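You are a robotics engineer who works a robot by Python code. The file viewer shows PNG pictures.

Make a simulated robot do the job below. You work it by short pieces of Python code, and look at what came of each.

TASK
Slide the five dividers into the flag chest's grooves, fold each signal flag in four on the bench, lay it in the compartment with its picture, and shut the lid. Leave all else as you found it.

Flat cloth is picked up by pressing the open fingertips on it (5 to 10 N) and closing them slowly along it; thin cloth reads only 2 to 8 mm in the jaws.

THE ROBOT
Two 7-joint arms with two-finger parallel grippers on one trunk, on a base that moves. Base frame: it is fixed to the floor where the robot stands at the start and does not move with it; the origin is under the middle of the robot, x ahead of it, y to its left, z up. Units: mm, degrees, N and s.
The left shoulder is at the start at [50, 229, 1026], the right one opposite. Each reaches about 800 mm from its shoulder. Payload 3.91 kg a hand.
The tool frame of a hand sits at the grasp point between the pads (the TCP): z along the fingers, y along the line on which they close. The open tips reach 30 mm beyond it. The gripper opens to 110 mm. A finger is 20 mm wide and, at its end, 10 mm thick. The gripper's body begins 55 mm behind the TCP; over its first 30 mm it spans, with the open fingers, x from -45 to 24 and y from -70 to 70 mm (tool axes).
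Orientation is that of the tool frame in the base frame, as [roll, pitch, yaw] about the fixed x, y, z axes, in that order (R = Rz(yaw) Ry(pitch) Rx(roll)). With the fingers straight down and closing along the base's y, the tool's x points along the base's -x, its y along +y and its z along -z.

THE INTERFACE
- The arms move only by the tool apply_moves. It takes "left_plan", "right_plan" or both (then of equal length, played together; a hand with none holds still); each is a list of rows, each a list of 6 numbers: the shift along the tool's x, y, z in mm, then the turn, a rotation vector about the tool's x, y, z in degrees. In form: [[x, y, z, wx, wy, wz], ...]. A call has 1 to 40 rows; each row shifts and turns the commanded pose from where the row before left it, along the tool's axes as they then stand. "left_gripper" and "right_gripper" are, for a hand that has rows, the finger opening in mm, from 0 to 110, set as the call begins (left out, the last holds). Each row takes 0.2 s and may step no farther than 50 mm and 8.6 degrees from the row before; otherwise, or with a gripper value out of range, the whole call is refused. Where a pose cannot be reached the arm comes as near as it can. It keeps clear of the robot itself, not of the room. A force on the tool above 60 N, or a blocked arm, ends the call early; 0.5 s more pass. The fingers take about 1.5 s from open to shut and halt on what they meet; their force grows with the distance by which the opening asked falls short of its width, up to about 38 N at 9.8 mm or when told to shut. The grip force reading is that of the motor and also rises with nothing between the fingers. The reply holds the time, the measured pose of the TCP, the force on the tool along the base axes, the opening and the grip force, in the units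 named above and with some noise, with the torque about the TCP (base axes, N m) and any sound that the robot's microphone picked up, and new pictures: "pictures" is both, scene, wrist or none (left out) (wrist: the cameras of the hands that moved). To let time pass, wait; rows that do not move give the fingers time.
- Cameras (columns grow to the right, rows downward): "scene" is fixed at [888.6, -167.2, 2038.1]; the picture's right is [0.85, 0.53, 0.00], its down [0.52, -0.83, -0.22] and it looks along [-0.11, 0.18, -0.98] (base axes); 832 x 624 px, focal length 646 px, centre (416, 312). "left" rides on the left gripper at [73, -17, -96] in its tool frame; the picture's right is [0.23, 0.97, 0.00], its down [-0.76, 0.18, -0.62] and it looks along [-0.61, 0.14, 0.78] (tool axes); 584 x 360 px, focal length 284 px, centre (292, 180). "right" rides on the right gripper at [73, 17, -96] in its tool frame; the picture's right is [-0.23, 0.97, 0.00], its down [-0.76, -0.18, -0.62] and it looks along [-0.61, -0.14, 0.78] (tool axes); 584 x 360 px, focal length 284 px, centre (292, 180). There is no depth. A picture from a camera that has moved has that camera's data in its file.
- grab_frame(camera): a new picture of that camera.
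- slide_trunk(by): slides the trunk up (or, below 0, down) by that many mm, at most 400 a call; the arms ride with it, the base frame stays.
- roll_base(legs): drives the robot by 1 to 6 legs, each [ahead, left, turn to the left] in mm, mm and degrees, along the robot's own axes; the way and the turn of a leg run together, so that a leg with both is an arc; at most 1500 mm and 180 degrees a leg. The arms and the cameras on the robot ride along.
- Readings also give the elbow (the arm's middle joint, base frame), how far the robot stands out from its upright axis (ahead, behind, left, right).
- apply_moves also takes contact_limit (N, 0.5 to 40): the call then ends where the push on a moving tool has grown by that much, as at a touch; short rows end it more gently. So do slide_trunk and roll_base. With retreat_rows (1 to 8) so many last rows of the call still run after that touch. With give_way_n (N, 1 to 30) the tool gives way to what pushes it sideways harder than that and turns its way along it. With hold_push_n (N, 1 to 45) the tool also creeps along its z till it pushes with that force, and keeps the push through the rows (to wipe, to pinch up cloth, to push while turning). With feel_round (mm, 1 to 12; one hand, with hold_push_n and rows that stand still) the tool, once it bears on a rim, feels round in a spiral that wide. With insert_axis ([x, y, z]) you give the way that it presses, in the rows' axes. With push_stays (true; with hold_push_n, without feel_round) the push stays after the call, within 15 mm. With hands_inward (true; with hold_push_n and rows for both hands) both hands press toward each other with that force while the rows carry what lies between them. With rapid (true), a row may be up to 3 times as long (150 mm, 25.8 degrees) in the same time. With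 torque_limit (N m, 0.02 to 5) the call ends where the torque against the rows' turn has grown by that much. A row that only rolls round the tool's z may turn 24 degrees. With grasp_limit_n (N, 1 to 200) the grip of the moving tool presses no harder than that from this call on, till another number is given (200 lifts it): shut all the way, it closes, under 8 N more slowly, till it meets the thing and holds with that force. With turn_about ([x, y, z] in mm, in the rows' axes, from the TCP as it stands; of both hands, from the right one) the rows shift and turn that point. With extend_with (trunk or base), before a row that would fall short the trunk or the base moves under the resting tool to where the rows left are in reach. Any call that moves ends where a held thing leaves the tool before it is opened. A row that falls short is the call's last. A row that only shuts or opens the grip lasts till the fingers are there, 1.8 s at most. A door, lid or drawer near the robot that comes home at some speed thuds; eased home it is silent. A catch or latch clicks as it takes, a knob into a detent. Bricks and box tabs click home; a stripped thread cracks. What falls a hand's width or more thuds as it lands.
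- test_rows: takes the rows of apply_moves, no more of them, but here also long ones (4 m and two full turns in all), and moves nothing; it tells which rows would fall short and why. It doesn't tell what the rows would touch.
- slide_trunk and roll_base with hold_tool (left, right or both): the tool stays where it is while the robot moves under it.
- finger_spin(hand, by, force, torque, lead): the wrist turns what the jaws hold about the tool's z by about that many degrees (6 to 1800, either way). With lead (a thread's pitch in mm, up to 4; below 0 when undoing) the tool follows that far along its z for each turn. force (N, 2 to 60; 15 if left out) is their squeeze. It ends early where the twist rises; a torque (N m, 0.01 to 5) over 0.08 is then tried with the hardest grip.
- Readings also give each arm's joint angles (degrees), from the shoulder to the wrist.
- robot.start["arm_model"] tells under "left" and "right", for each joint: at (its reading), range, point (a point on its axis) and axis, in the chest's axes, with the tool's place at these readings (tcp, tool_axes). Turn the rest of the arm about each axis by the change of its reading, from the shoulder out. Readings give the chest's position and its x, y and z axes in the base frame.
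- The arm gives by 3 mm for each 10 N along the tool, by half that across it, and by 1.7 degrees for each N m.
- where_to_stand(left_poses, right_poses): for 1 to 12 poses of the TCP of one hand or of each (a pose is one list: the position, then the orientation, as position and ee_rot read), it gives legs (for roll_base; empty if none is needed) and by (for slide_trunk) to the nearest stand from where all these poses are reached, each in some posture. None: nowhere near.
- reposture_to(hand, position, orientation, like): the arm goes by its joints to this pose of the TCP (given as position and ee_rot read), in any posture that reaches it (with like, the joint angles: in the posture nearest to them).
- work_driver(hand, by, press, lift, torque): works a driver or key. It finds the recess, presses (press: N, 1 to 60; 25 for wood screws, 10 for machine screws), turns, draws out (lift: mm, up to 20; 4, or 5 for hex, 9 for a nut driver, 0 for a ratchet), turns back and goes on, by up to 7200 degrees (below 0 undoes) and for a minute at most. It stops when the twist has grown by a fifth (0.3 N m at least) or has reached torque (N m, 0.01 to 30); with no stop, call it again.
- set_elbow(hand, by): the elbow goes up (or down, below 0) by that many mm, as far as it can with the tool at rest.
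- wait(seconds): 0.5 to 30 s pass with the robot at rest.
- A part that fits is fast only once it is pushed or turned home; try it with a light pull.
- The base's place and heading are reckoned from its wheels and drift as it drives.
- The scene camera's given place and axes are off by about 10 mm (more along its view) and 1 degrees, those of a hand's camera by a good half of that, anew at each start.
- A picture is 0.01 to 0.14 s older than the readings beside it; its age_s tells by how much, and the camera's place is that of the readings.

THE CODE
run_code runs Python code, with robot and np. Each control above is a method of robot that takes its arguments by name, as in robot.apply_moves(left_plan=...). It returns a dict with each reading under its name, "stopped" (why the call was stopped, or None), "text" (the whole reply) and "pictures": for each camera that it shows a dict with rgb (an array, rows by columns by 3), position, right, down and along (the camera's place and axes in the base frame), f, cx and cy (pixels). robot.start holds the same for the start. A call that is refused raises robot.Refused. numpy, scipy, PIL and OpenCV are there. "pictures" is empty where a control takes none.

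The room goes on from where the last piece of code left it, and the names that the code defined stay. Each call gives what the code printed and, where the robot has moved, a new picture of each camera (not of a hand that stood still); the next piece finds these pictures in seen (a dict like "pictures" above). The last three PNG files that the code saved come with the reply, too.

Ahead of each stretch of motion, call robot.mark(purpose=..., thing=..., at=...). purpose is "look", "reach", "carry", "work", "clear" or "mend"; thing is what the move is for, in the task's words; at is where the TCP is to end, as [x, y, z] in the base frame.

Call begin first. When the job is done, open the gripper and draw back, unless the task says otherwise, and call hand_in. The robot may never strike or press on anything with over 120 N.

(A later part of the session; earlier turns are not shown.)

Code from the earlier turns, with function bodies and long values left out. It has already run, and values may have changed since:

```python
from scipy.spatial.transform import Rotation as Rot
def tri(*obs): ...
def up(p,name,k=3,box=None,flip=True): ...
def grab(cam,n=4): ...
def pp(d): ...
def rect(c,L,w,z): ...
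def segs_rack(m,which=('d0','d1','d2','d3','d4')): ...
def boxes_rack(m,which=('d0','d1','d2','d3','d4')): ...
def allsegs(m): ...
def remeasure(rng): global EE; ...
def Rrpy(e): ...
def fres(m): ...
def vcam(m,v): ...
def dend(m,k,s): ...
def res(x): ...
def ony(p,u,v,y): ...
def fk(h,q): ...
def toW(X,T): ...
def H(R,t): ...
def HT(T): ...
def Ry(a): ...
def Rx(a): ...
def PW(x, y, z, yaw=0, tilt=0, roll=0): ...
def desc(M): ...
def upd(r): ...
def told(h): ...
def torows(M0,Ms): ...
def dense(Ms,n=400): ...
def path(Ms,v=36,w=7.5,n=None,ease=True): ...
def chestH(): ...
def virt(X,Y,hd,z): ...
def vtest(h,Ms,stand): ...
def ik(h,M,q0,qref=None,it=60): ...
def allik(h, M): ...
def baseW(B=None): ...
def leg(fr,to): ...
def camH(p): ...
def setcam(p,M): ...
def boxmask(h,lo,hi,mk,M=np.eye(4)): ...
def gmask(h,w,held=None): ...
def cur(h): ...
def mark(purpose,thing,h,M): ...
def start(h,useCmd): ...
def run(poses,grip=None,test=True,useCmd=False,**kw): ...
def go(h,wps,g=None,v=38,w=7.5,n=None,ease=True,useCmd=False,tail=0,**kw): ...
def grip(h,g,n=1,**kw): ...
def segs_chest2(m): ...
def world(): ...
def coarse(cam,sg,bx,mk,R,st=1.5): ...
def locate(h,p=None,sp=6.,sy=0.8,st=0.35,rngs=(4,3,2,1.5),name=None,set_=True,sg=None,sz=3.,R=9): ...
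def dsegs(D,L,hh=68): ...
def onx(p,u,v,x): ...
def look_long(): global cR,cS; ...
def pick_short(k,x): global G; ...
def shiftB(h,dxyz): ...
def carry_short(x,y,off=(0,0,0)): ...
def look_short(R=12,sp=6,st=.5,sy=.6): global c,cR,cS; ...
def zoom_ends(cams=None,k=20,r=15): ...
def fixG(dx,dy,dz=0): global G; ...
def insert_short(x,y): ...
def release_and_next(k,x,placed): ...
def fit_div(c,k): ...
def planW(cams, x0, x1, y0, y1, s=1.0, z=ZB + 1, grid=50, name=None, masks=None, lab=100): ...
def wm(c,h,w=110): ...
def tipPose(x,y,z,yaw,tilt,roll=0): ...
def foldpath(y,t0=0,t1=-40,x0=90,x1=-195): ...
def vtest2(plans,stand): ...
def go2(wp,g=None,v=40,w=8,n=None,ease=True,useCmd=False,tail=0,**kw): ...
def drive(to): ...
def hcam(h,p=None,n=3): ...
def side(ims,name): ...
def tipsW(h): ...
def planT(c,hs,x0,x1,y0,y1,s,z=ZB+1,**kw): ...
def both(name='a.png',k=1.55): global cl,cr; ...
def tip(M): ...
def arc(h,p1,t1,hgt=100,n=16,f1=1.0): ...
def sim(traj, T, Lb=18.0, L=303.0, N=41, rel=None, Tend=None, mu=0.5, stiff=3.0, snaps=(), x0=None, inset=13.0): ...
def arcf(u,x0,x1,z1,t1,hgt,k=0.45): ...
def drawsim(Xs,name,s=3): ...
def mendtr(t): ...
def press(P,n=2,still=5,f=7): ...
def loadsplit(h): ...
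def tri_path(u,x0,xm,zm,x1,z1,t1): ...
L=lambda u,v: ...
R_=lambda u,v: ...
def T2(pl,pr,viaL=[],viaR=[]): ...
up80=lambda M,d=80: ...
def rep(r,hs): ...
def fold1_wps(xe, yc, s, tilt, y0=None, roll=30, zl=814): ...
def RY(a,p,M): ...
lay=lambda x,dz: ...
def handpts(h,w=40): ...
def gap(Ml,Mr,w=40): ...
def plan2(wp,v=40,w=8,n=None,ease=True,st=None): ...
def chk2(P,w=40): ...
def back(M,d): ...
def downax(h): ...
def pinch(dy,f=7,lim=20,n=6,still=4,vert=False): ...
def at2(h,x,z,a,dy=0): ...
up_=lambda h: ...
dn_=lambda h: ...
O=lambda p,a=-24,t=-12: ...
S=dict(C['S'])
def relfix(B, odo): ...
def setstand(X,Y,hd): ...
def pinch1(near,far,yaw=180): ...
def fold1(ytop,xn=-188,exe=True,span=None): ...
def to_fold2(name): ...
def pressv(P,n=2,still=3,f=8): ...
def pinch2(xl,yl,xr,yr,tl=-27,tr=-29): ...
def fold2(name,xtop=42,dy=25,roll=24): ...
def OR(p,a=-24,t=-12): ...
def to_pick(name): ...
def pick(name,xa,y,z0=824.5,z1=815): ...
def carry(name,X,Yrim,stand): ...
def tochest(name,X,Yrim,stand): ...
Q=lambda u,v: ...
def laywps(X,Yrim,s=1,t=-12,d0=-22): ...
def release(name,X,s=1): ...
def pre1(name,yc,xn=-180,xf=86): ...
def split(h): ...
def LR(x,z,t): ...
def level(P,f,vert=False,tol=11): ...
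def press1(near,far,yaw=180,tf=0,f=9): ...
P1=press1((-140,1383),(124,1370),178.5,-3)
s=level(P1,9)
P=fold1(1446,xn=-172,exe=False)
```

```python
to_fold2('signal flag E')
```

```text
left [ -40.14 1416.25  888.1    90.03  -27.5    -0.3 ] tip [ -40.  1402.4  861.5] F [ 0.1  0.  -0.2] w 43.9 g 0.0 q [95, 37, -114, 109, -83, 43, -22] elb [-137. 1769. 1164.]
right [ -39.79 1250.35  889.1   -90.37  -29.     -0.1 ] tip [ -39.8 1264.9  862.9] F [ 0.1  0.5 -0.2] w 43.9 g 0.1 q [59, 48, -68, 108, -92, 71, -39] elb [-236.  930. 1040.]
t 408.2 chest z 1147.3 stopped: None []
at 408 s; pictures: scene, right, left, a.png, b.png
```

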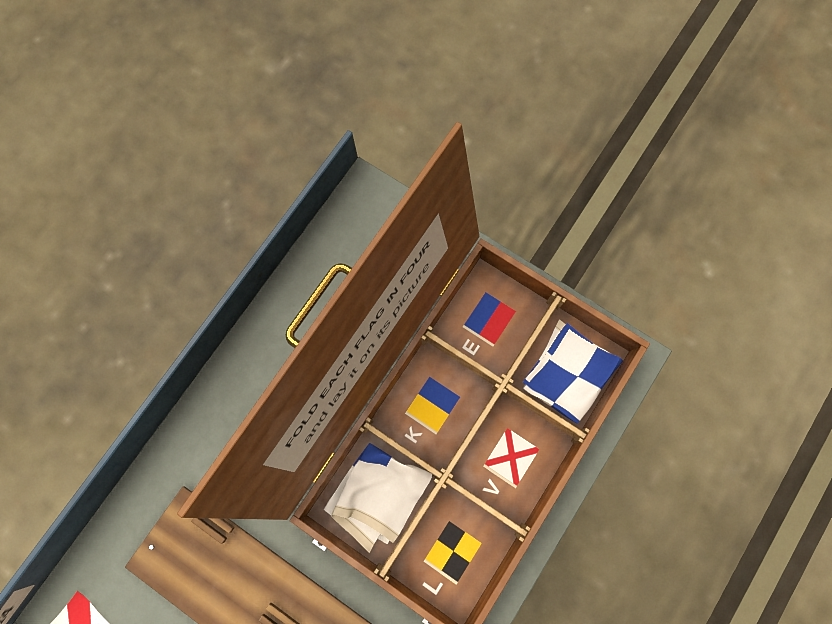

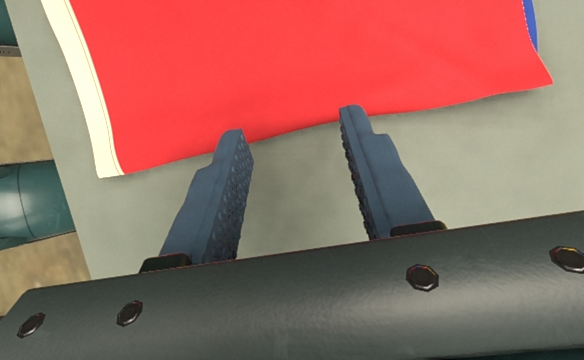

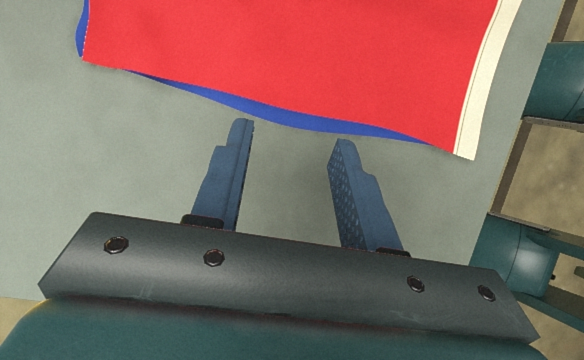

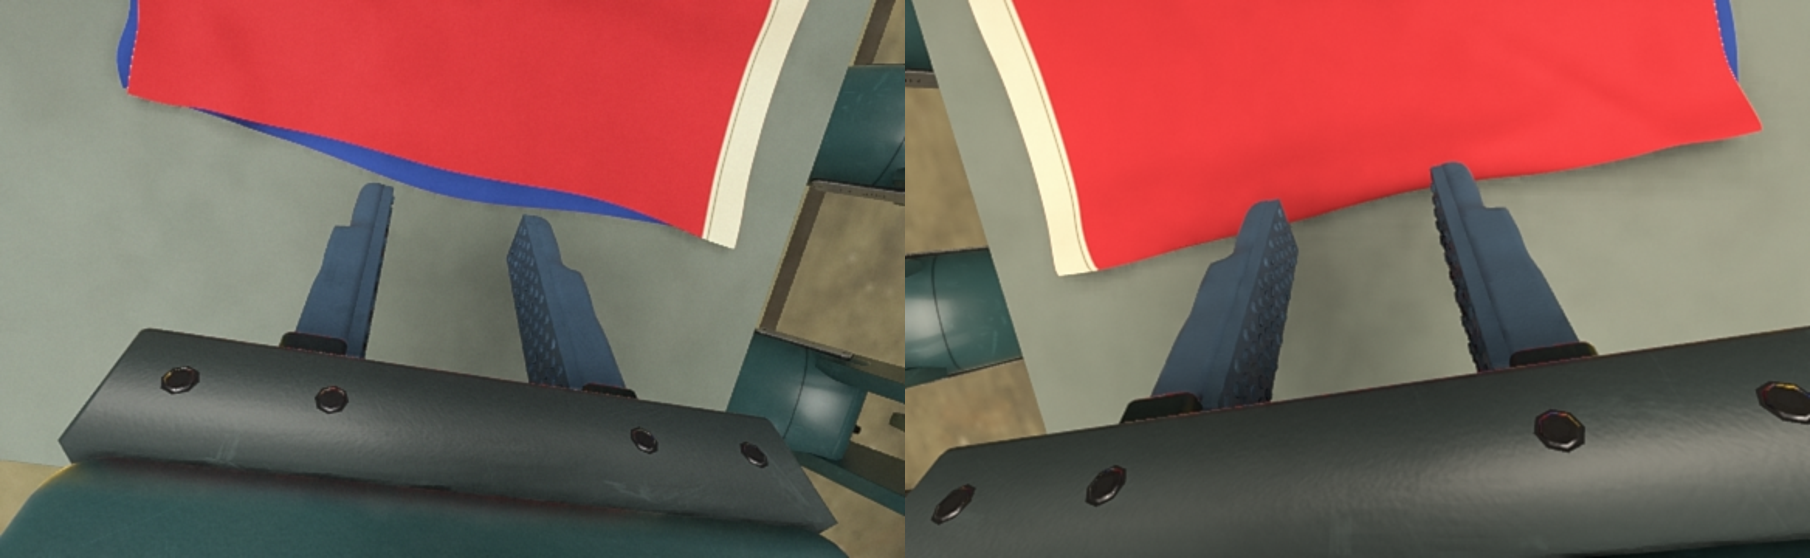

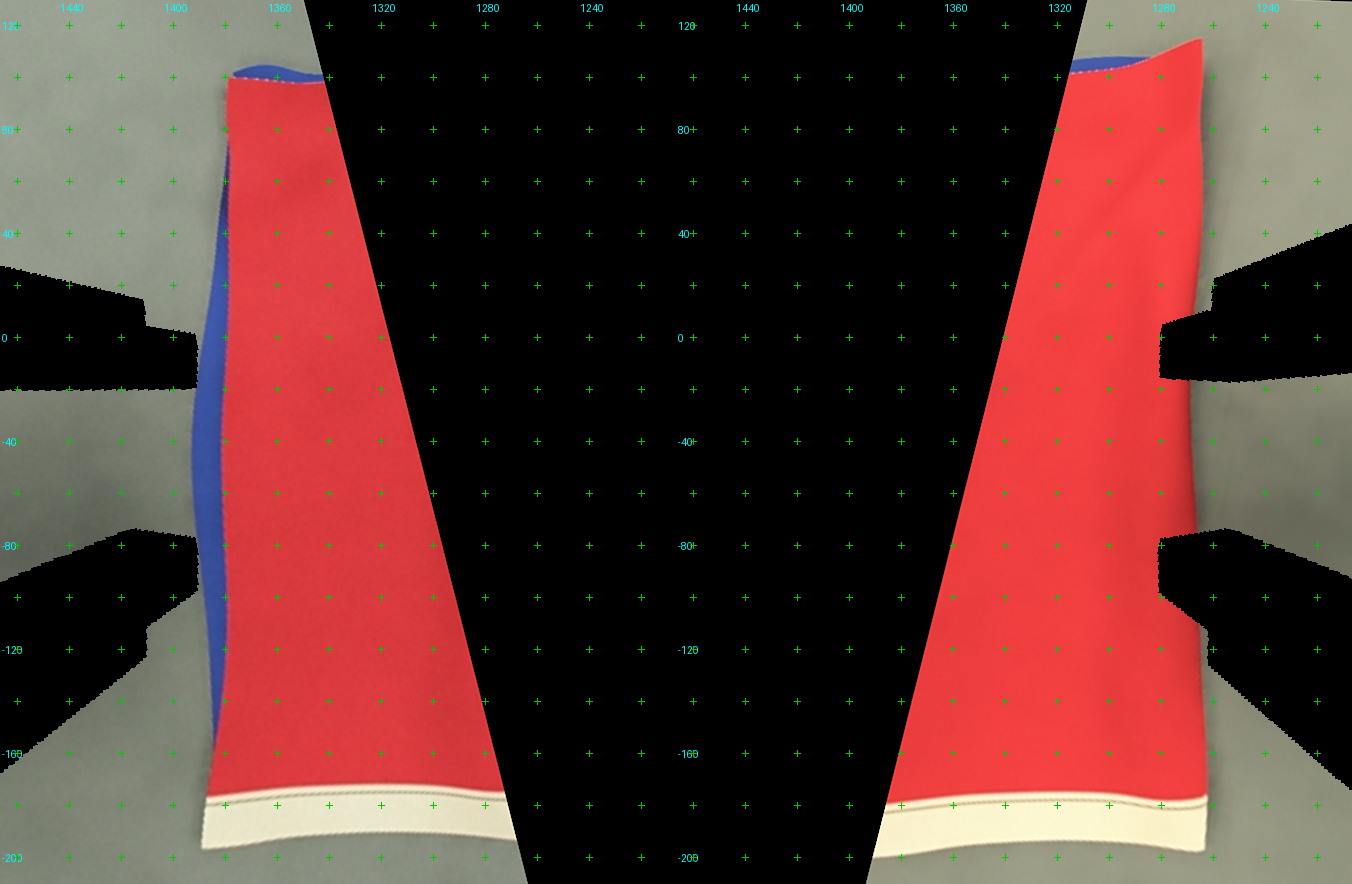

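```python
def level(P,f,vert=False,tol=14,gain=.016):
    s={h:split(h) for h in P};print('split',{h:round(float(v),1) for h,v in s.items()})
    for it in range(2):
        if max(abs(v) for v in s.values())<=tol: break
        Q={}
        for h in P:
            M=cur(h);t=tip(M);a=np.clip(gain*s[h]*(1.7 if abs(s[h])>20 else 1),-.8,.8) if abs(s[h])>tol*.7 else 0
            yv=M[:3,1];ax=np.cross(yv,[0,0,1]);ax/=np.linalg.norm(ax)
            N=M.copy();N[:3,3]-=t;Q[h]=H(Rot.from_rotvec(np.radians(a)*ax).as_matrix(),t-[0,0,2.2])@N
        kw=dict(insert_axis=downax(list(P)[0])) if vert else {}
        run({h:[Q[h]]*3 for h in Q},hold_push_n=f,**kw)
        s={h:split(h) for h in P};print('split',{h:round(float(v),1) for h,v in s.items()})
    return s
def pinch2(xl,yl,xr,yr,tl=-27,tr=-29,zl=806,zr=809):
    P={'left':tipPose(xl,yl,zl,90,tl),'right':tipPose(xr,yr,zr,270,tr)}
    g=gap(P['left'],P['right'],44);print('gap',g);assert g>15
    go2({h:[H(np.eye(3),[0,s*3,24])@P[h],H(np.eye(3),[0,0,6])@P[h]] for h,s in (('left',1),('right',-1))},v=26)
    pressv(P,f=9)
    s=level(P,9,vert=True)
    if max(abs(v) for v in s.values())<19: pinch({'left':0,'right':0},f=9,n=1,still=3,vert=True)
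    both('a.png')
mark('reach','signal flag E','left',[-44,1392,833])
pinch2(-44,1378.5,-44,1279)
```

```text
gap 25.171184746485334
left [ -43.72 1391.88  838.6    89.93  -26.7     0.2 ] tip [ -43.8 1378.4  811.8] F [ 0.  -0.1  0. ] w 43.9 g 0.3 q [90, 31, -116, 104, -88, 39, -18] elb [-120. 1738. 1137.]
right [ -44.53 1264.07  840.2   -89.87  -29.     -0.2 ] tip [ -44.7 1278.6  814. ] F [0.  0.6 0. ] w 43.9 g 0.1 q [55, 45, -71, 105, -97, 66, -40] elb [-236.  941. 1019.]
t 409.4 chest z 1147.2 stopped: None []
left [ -43.71 1391.78  832.3    89.73  -27.4    -0.1 ] tip [ -43.7 1378.   805.7] F [-0.8  1.6 10.4] w 43.9 g 0.1 q [88, 31, -116, 104, -89, 38, -19] elb [-121. 1739. 1131.]
right [ -43.95 1264.88  835.4   -90.17  -29.4     0.1 ] tip [ -43.9 1279.6  809.3] F [-0.6 -1.3 10.8] w 43.9 g 0.0 q [54, 45, -71, 104, -97, 66, -41] elb [-237.  942. 1016.]
t 410.5 chest z 1147.1 stopped: None []
split {'left': 15.1, 'right': -18.9}
left [ -43.71 1391.78  832.3    89.73  -27.4    -0.2 ] tip [ -43.7 1378.   805.7] F [-0.5  1.5  9.8] w 43.9 g 0.4 q [88, 31, -116, 104, -89, 38, -19] elb [-121. 1739. 1131.]
right [ -43.95 1264.88  835.4   -90.17  -29.5     0.1 ] tip [ -43.9 1279.6  809.3] F [-0.4 -1.4  9.9] w 43.9 g 0.6 q [54, 45, -71, 104, -97, 66, -41] elb [-237.  942. 1016.]
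t 411.3 chest z 1147.1 stopped: None []
split {'left': 15.3, 'right': -20.7}
left [ -43.71 1391.78  832.3    89.73  -27.3    -0.1 ] tip [ -43.7 1378.   805.6] F [0.4 0.2 9.6] w 43.9 g 0.0 q [88, 31, -116, 104, -89, 38, -19] elb [-121. 1738. 1131.]
right [ -43.62 1264.73  835.4   -90.17  -29.5    -0.4 ] tip [ -43.8 1279.5  809.3] F [-1.8  0.6  9.4] w 43.9 g 0.0 q [54, 45, -71, 104, -96, 66, -41] elb [-237.  943. 1016.]
t 412.1 chest z 1147.1 stopped: None []
split {'left': 13.6, 'right': 7.8}
left [ -43.44 1391.41  832.4    90.03  -27.2    -0.2 ] tip [ -43.3 1377.7  805.7] F [0.6 0.1 9. ] w 4.4 g 22.1 q [89, 30, -116, 104, -89, 38, -18] elb [-120. 1738. 1132.]
right [ -42.31 1264.74  835.5   -90.07  -29.6    -0.4 ] tip [ -42.5 1279.6  809.4] F [ 1.8 -0.   8.5] w 3.7 g 20.5 q [54, 45, -71, 104, -96, 66, -42] elb [-236.  943. 1016.]
t 414.9 chest z 1147.1 stopped: None []
at 415 s; pictures: scene, right, left, a.png
```

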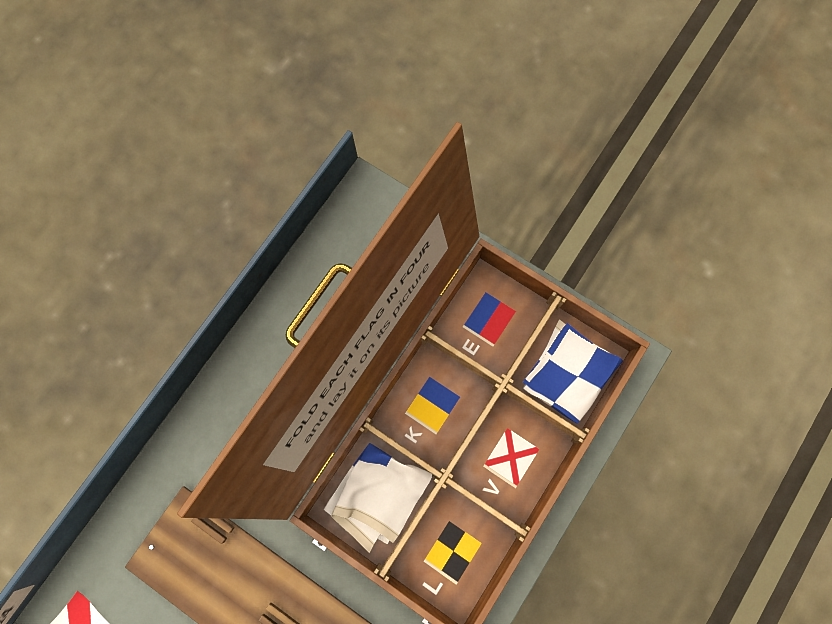

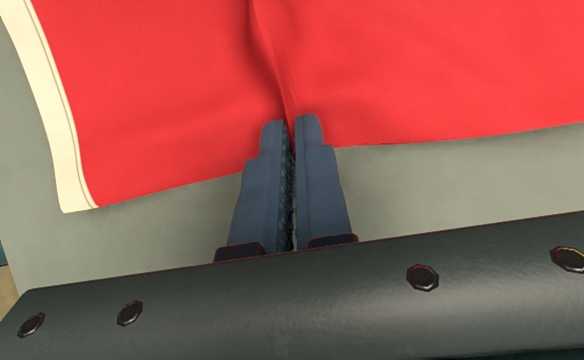

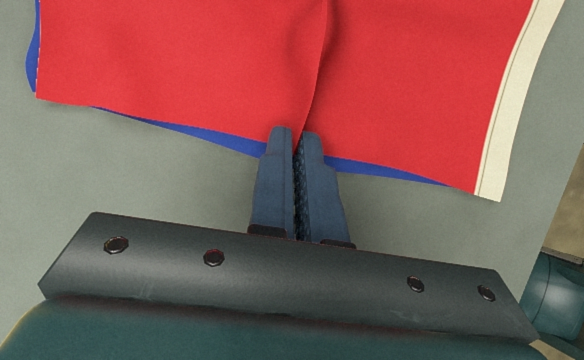

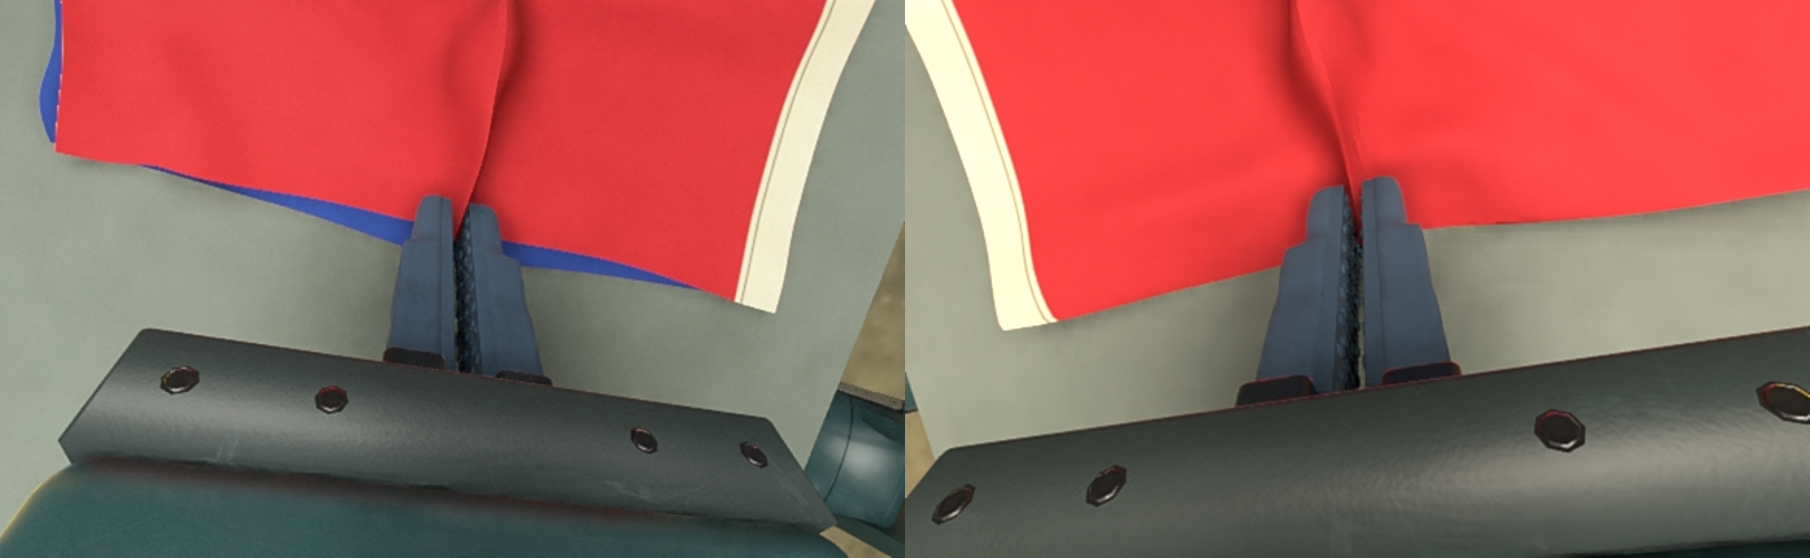

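```python
fold2('signal flag E',xtop=66,dy=25)
```

```text
left [-127.76 1418.18  836.3    78.13  -24.8   -26.4 ] tip [-117.  1404.4  811.9] F [ 1.  -2.4  2.4] w 4.4 g 21.6 q [80, 40, -118, 134, -154, 53, 23] elb [-153. 1784. 1094.]
right [-127.61 1288.81  838.3   -77.37  -26.8    26.7 ] tip [-117.1 1303.5  814.4] F [0.7 3.  3.1] w 3.7 g 19.5 q [42, 54, -76, 133, -141, 55, -18] elb [-293.  912. 1001.]
t 419.6 chest z 1146.3 stopped: None []
at 420 s; pictures: scene, right, left, a.png
```

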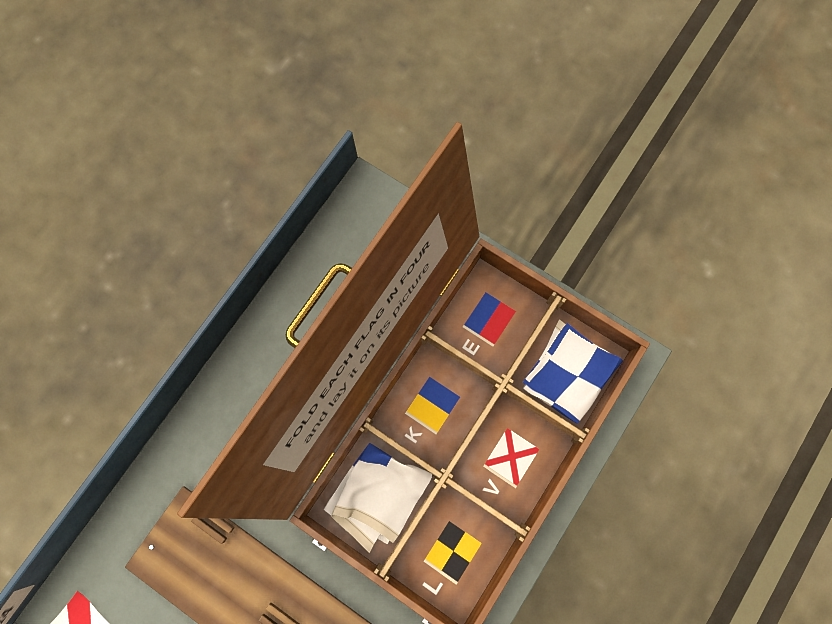

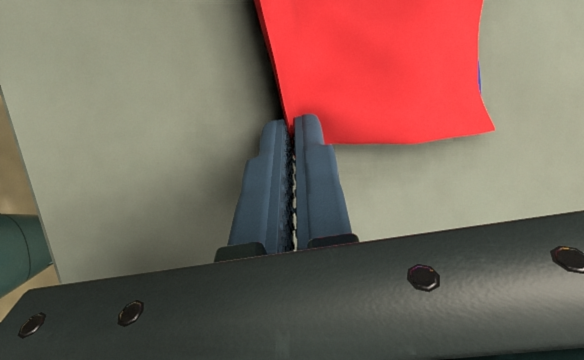

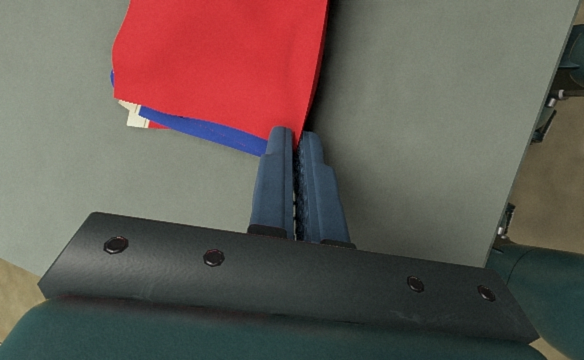

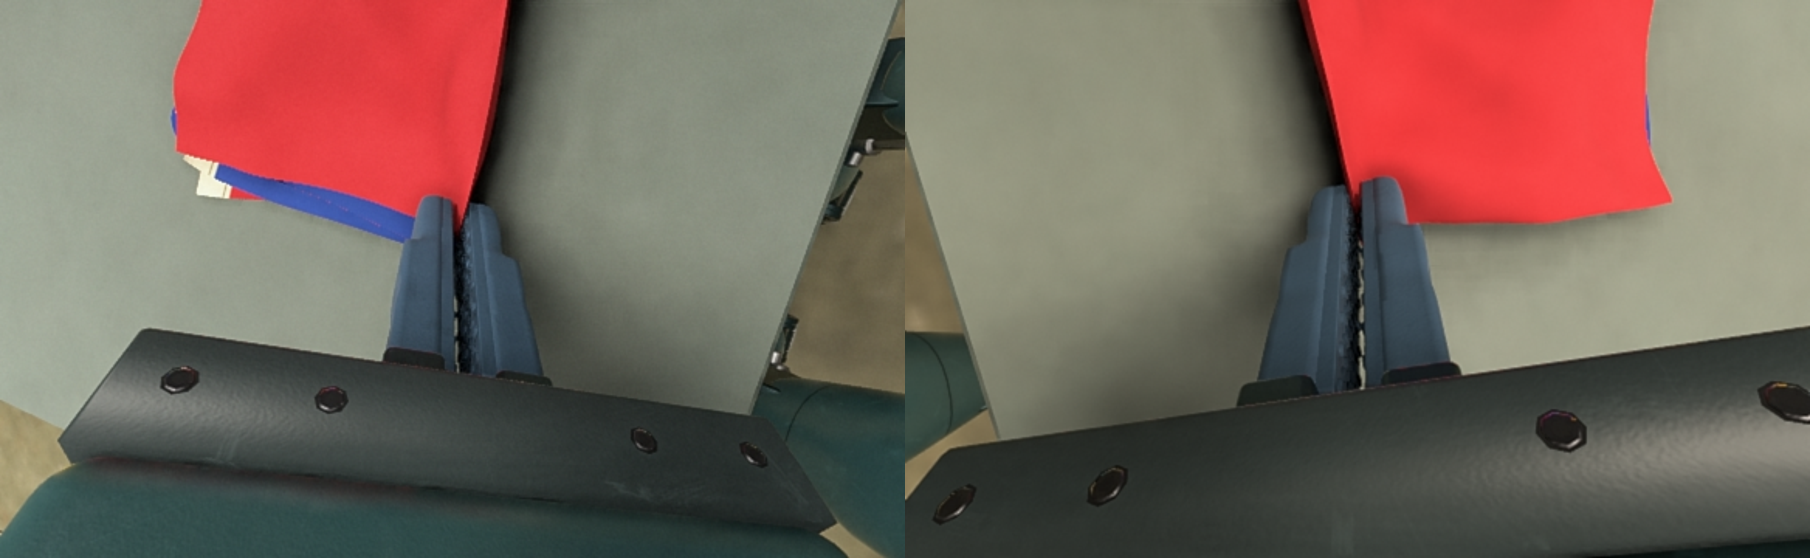

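```python
to_pick('signal flag E')
```

```text
left [-137.63 1427.94  865.8    78.33  -24.5   -26.1 ] tip [-127.  1414.3  841.3] F [ 0.5 -0.1 -0.2] w 36.4 g 0.1 q [84, 43, -117, 139, -151, 55, 22] elb [-158. 1795. 1115.]
right [-138.23 1279.91  866.9   -77.67  -26.6    26.2 ] tip [-127.9 1294.5  842.8] F [0.3 0.  0.3] w 35.7 g 0.2 q [45, 57, -75, 138, -137, 58, -17] elb [-296.  901. 1021.]
t 420.8 chest z 1148.2 stopped: None []
right [-139.11 1349.05  894.3   -85.27  -10.9    22.  ] tip [-128.3 1355.2  867. ] F [ 0.  -0.3  0.3] w 59.5 g 0.1 q [56, 28, -79, 134, -138, 96, 0] elb [-189. 1020.  992.]
left [-101.92 1588.94  980.3   170.03  -12.1    31.6 ] tip [ -99.4 1572.5  955.3] F [ 0.4 -0.  -0.2] w 40.5 g 0.2 q [109, 82, -112, 130, -70, 58, 30] elb [-327. 1908. 1161.]
t 423.7 chest z 1147.5 stopped: None []
at 424 s; pictures: scene, right, left, a.png, b.png
```

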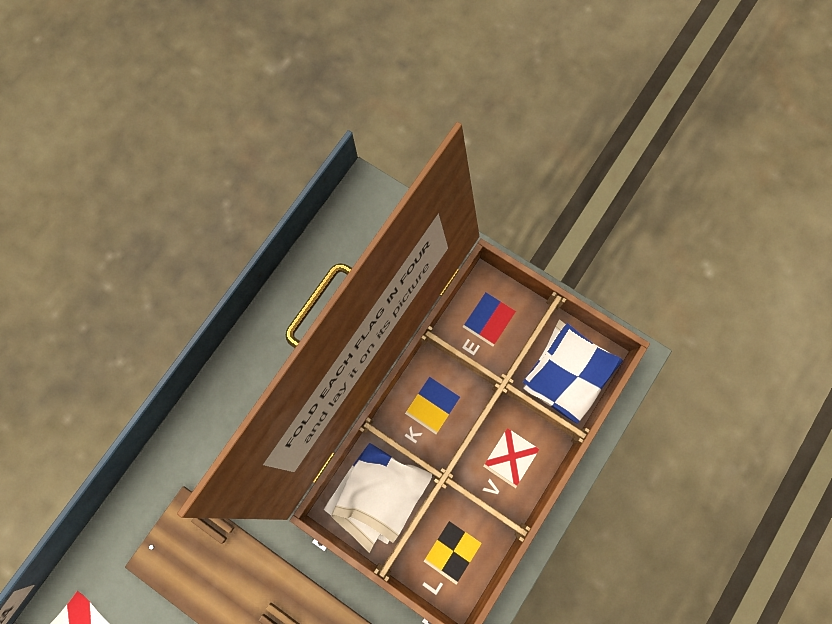

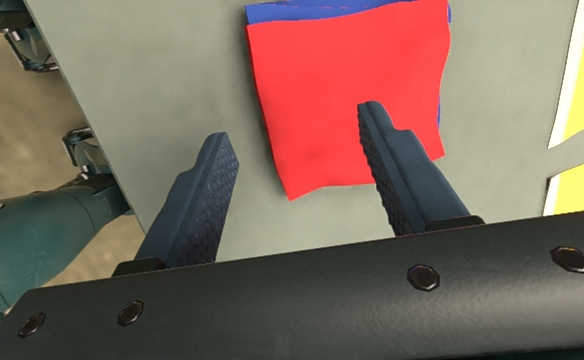

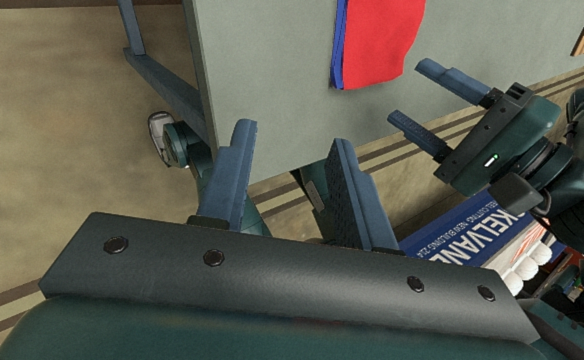

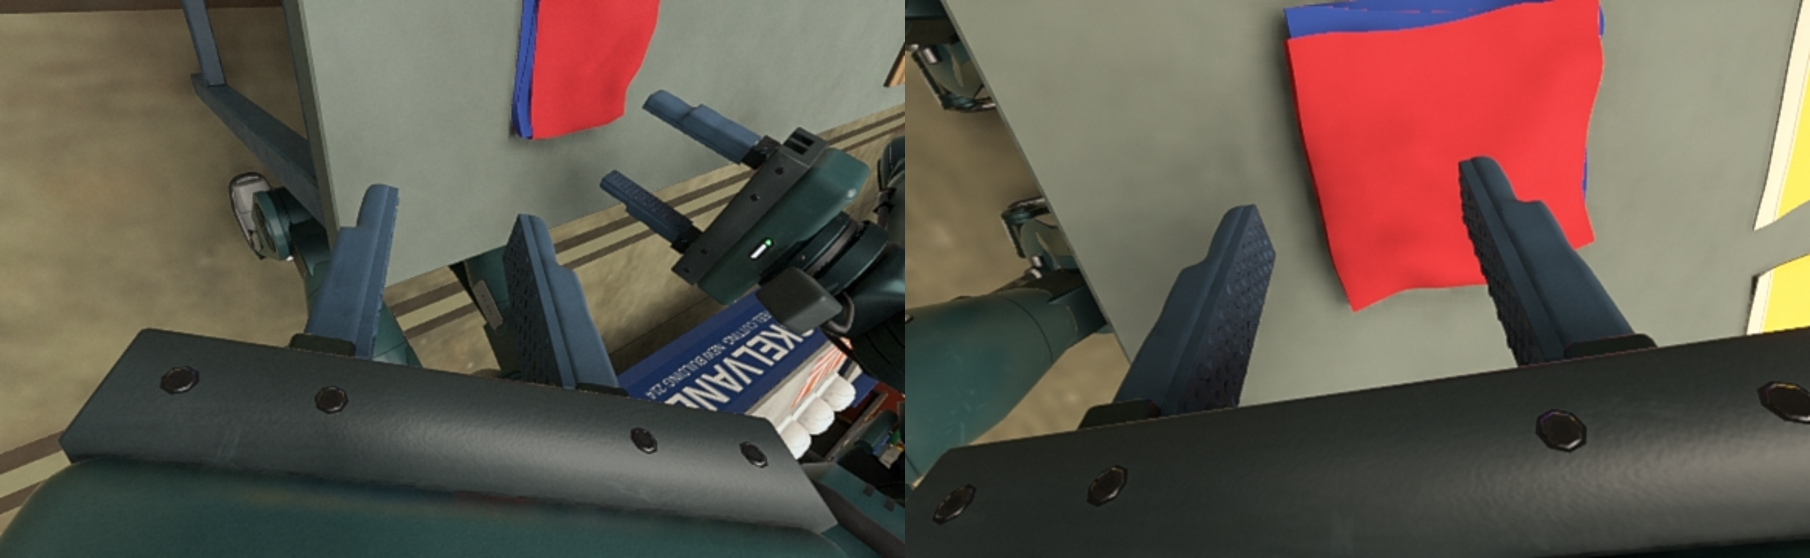

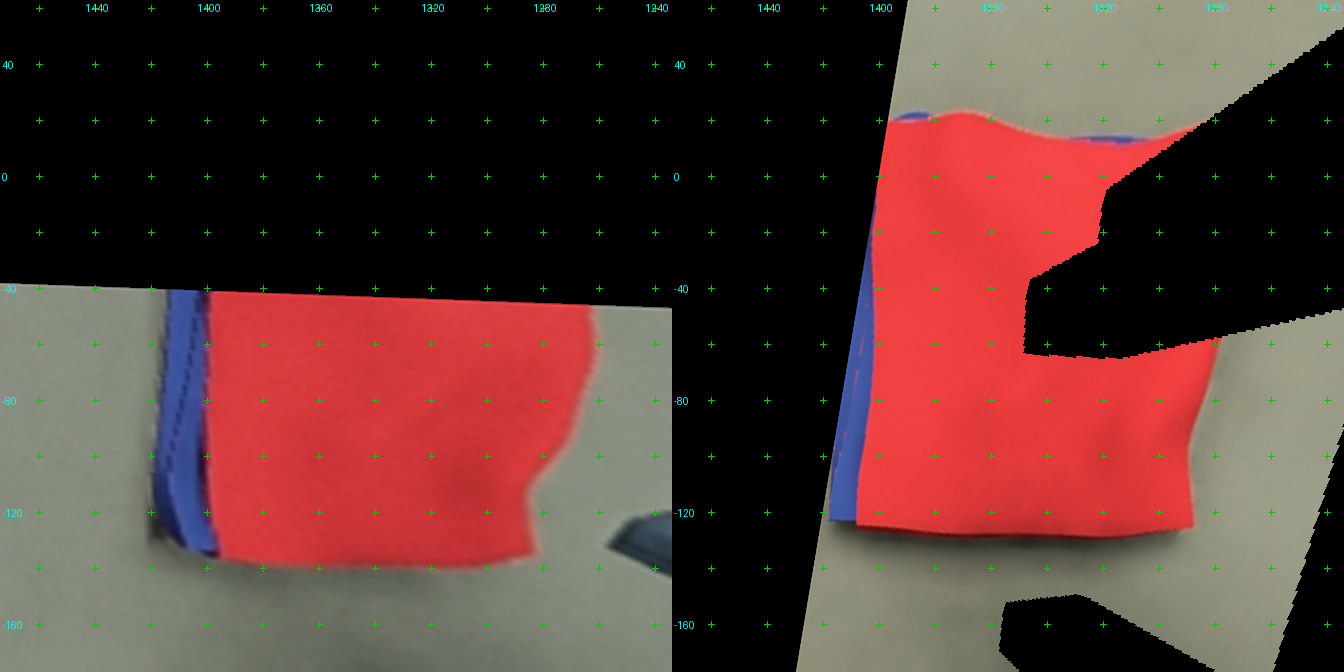

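```python
cl=hcam('left',n=6);cr=hcam('right',n=6)
print(tri((cl,343.5,89),(cr,246.5,26)),tri((cl,402,74),(cr,289.5,200)))
up(cl,'d.png',9,(310,0,440,100),flip=False)
```

```text
(array([-128.85, 1407.75,  819.31]), [1.6, 1.6]) (array([-129.14, 1296.72,  816.98]), [2.2, 2.2])
at 424 s; pictures: d.png
```

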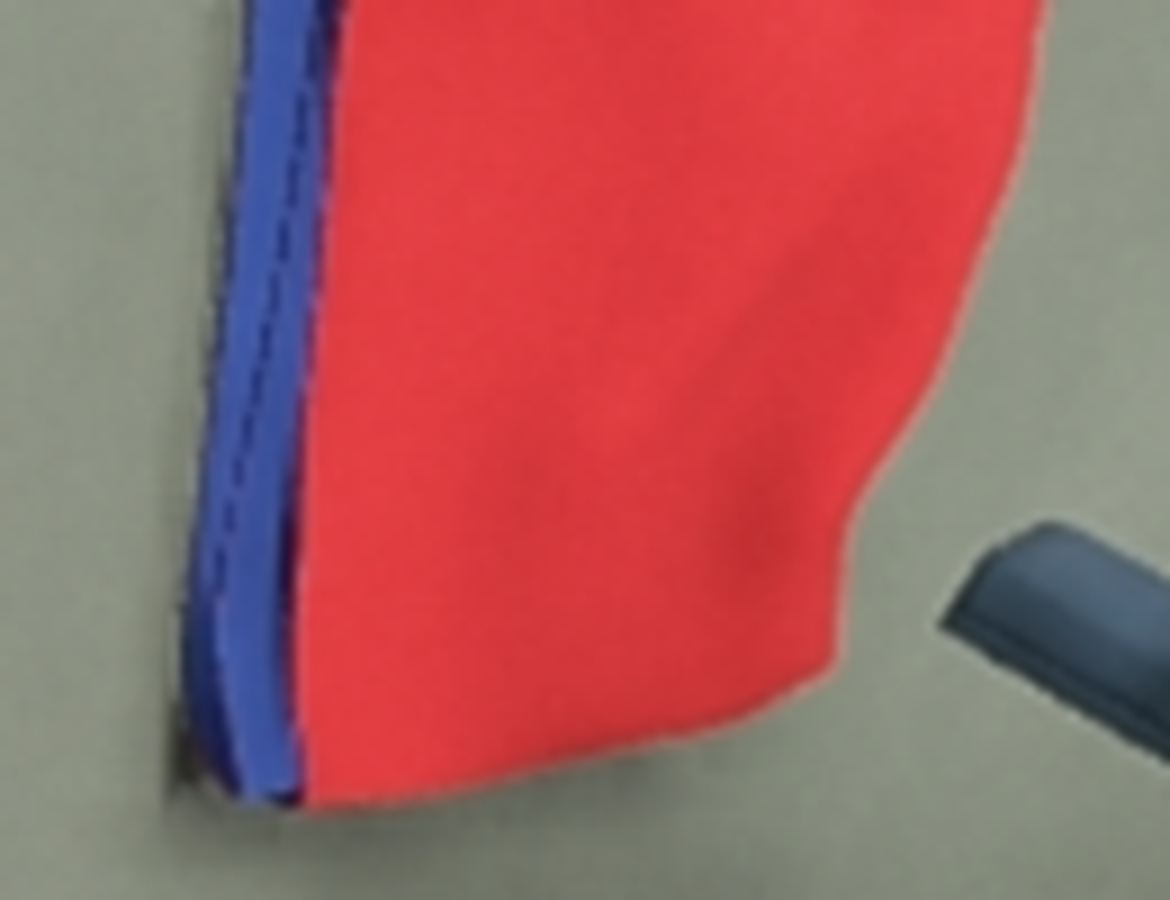

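```python
def pick(name,xa,y,z0=823.5,z1=814):
    G0=OR([xa+19,y,z0]);G1=OR([xa+33,y,z1])
    mark('reach',name,'right',G1)
    go('right',[OR([xa+12,y,z0+16]),G0],v=22)
    Ms=[OR([xa+19+14*min(1,k/7),y,z0+(z1-z0)*min(1,k/9)]) for k in range(1,13)]
    run({'right':Ms},{'right':0},grasp_limit_n=20)
    both('a.png')
pick('signal flag E',-133,1354)
```

```text
right [-125.94 1348.43  849.5   -85.07  -10.9    24.6 ] tip [-113.9 1354.6  822.7] F [ 0.2 -0.2  0.5] w 59.5 g 0.1 q [52, 29, -84, 129, -148, 88, -2] elb [-204. 1011.  978.]
t 424.9 chest z 1147.5 stopped: None []
right [-112.52 1347.45  841.1   -85.17  -10.8    24.5 ] tip [-100.5 1353.6  814.3] F [0.2 0.2 1.4] w 3.1 g 35.5 q [52, 30, -84, 126, -148, 86, -3] elb [-205. 1010.  979.]
t 427.5 chest z 1147.5 stopped: None []
at 428 s; pictures: scene, right, a.png
```

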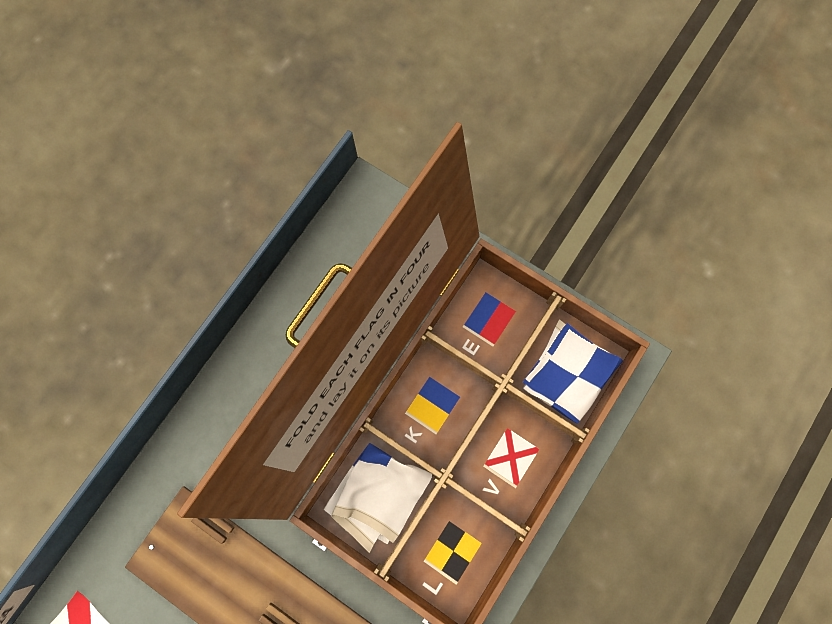

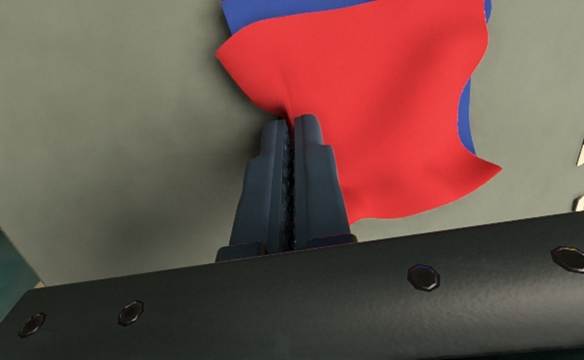

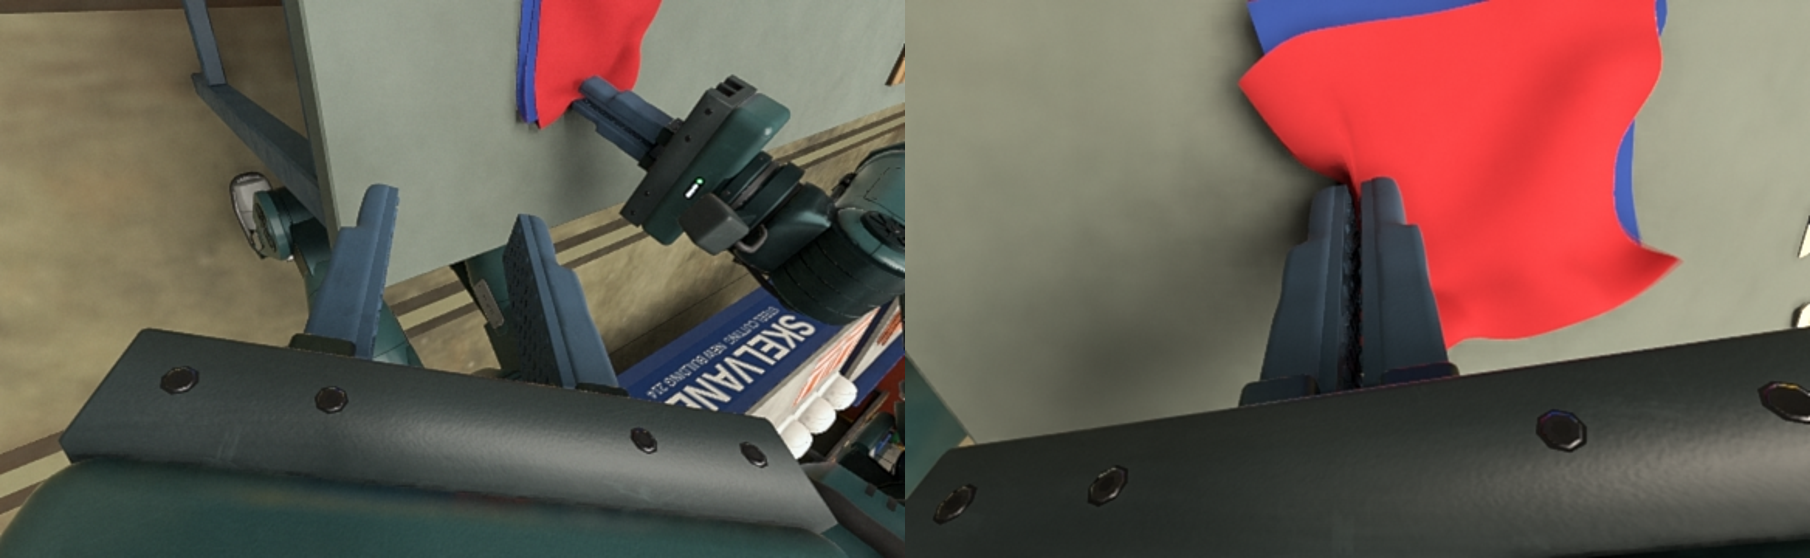

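```python
Cm=tipPose(-75,1335,935,262,-12,6)
mark('carry','signal flag E','right',Cm)
go('right',[OR([-94,1350,865],-18),Cm],v=24)
both('a.png')
up(cl,'d.png',5,(300,0,584,180),flip=False)
```

```text
right [ -78.23 1328.85  964.9   -97.97  -12.1     5.7 ] tip [ -74.4 1334.6  935.7] F [0.  0.4 0. ] w 3.1 g 19.0 q [66, 27, -64, 118, -109, 100, -2] elb [-164. 1020. 1040.]
t 429.4 chest z 1147.5 stopped: None []
at 429 s; pictures: scene, right, a.png, d.png
```

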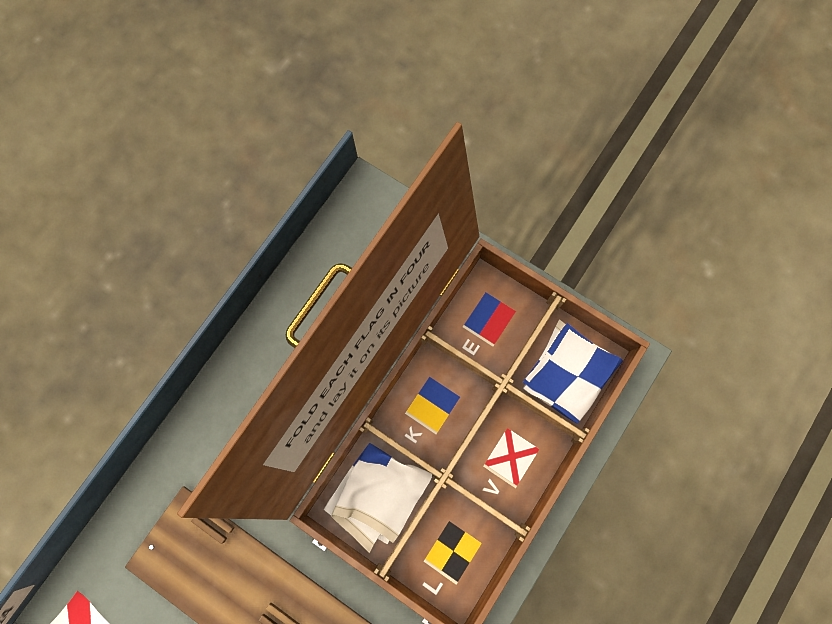

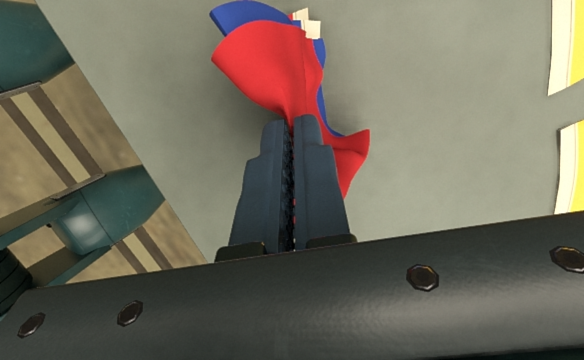

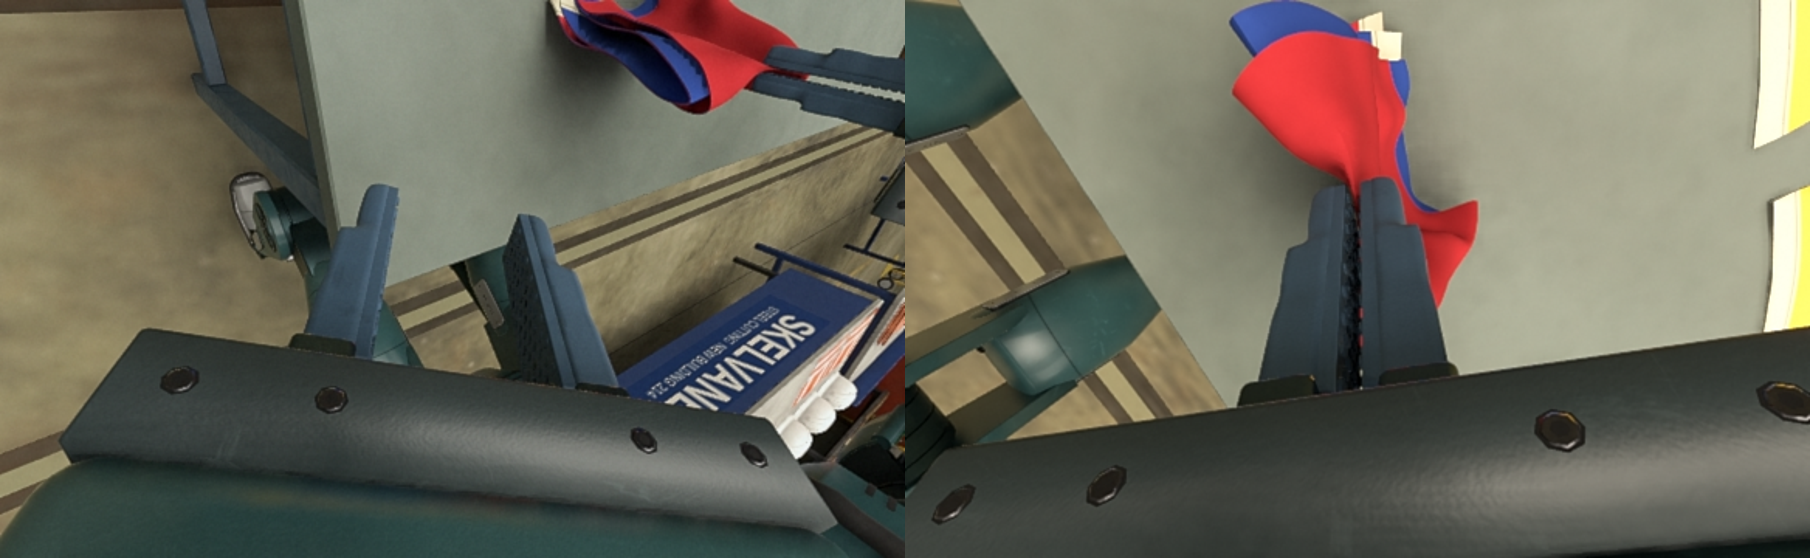

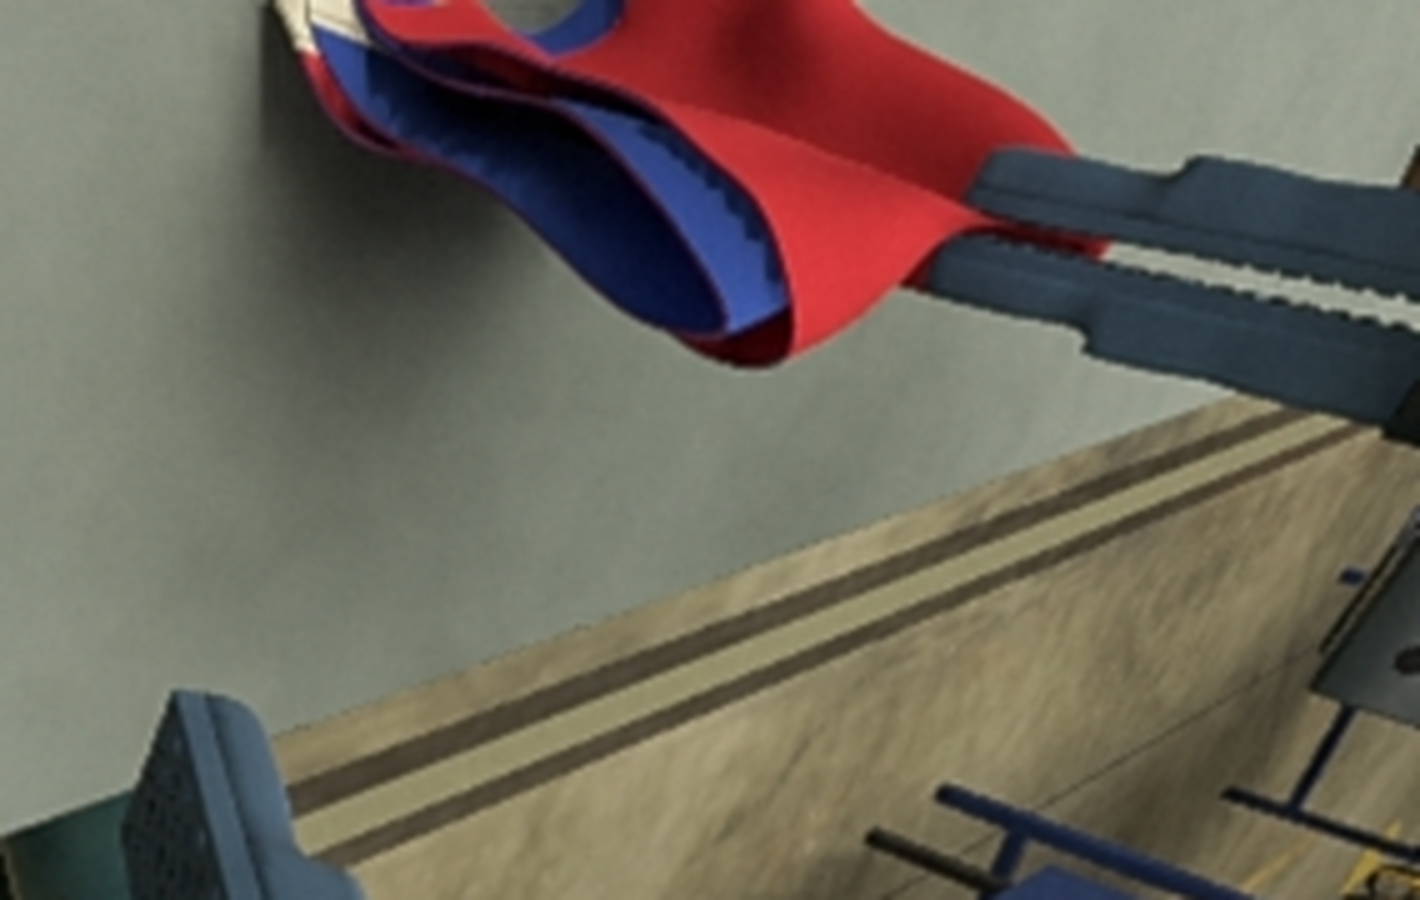

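```python
S['rgb']=grab('scene',3)['rgb']
from PIL import Image
Image.fromarray(np.uint8(S['rgb'])).resize((1664,1248),Image.LANCZOS).save('s.png')
both('a.png')
print(baseW(),desc(cur('right')),desc(cur('left')))
```

```text
[-459.34 1383.59   -2.27] [ -78.23 1328.85  964.9   -97.97  -12.1     5.7 ] [-102.01 1588.92  979.9   169.93  -12.1    31.6 ]
at 430 s; pictures: s.png, a.png
```

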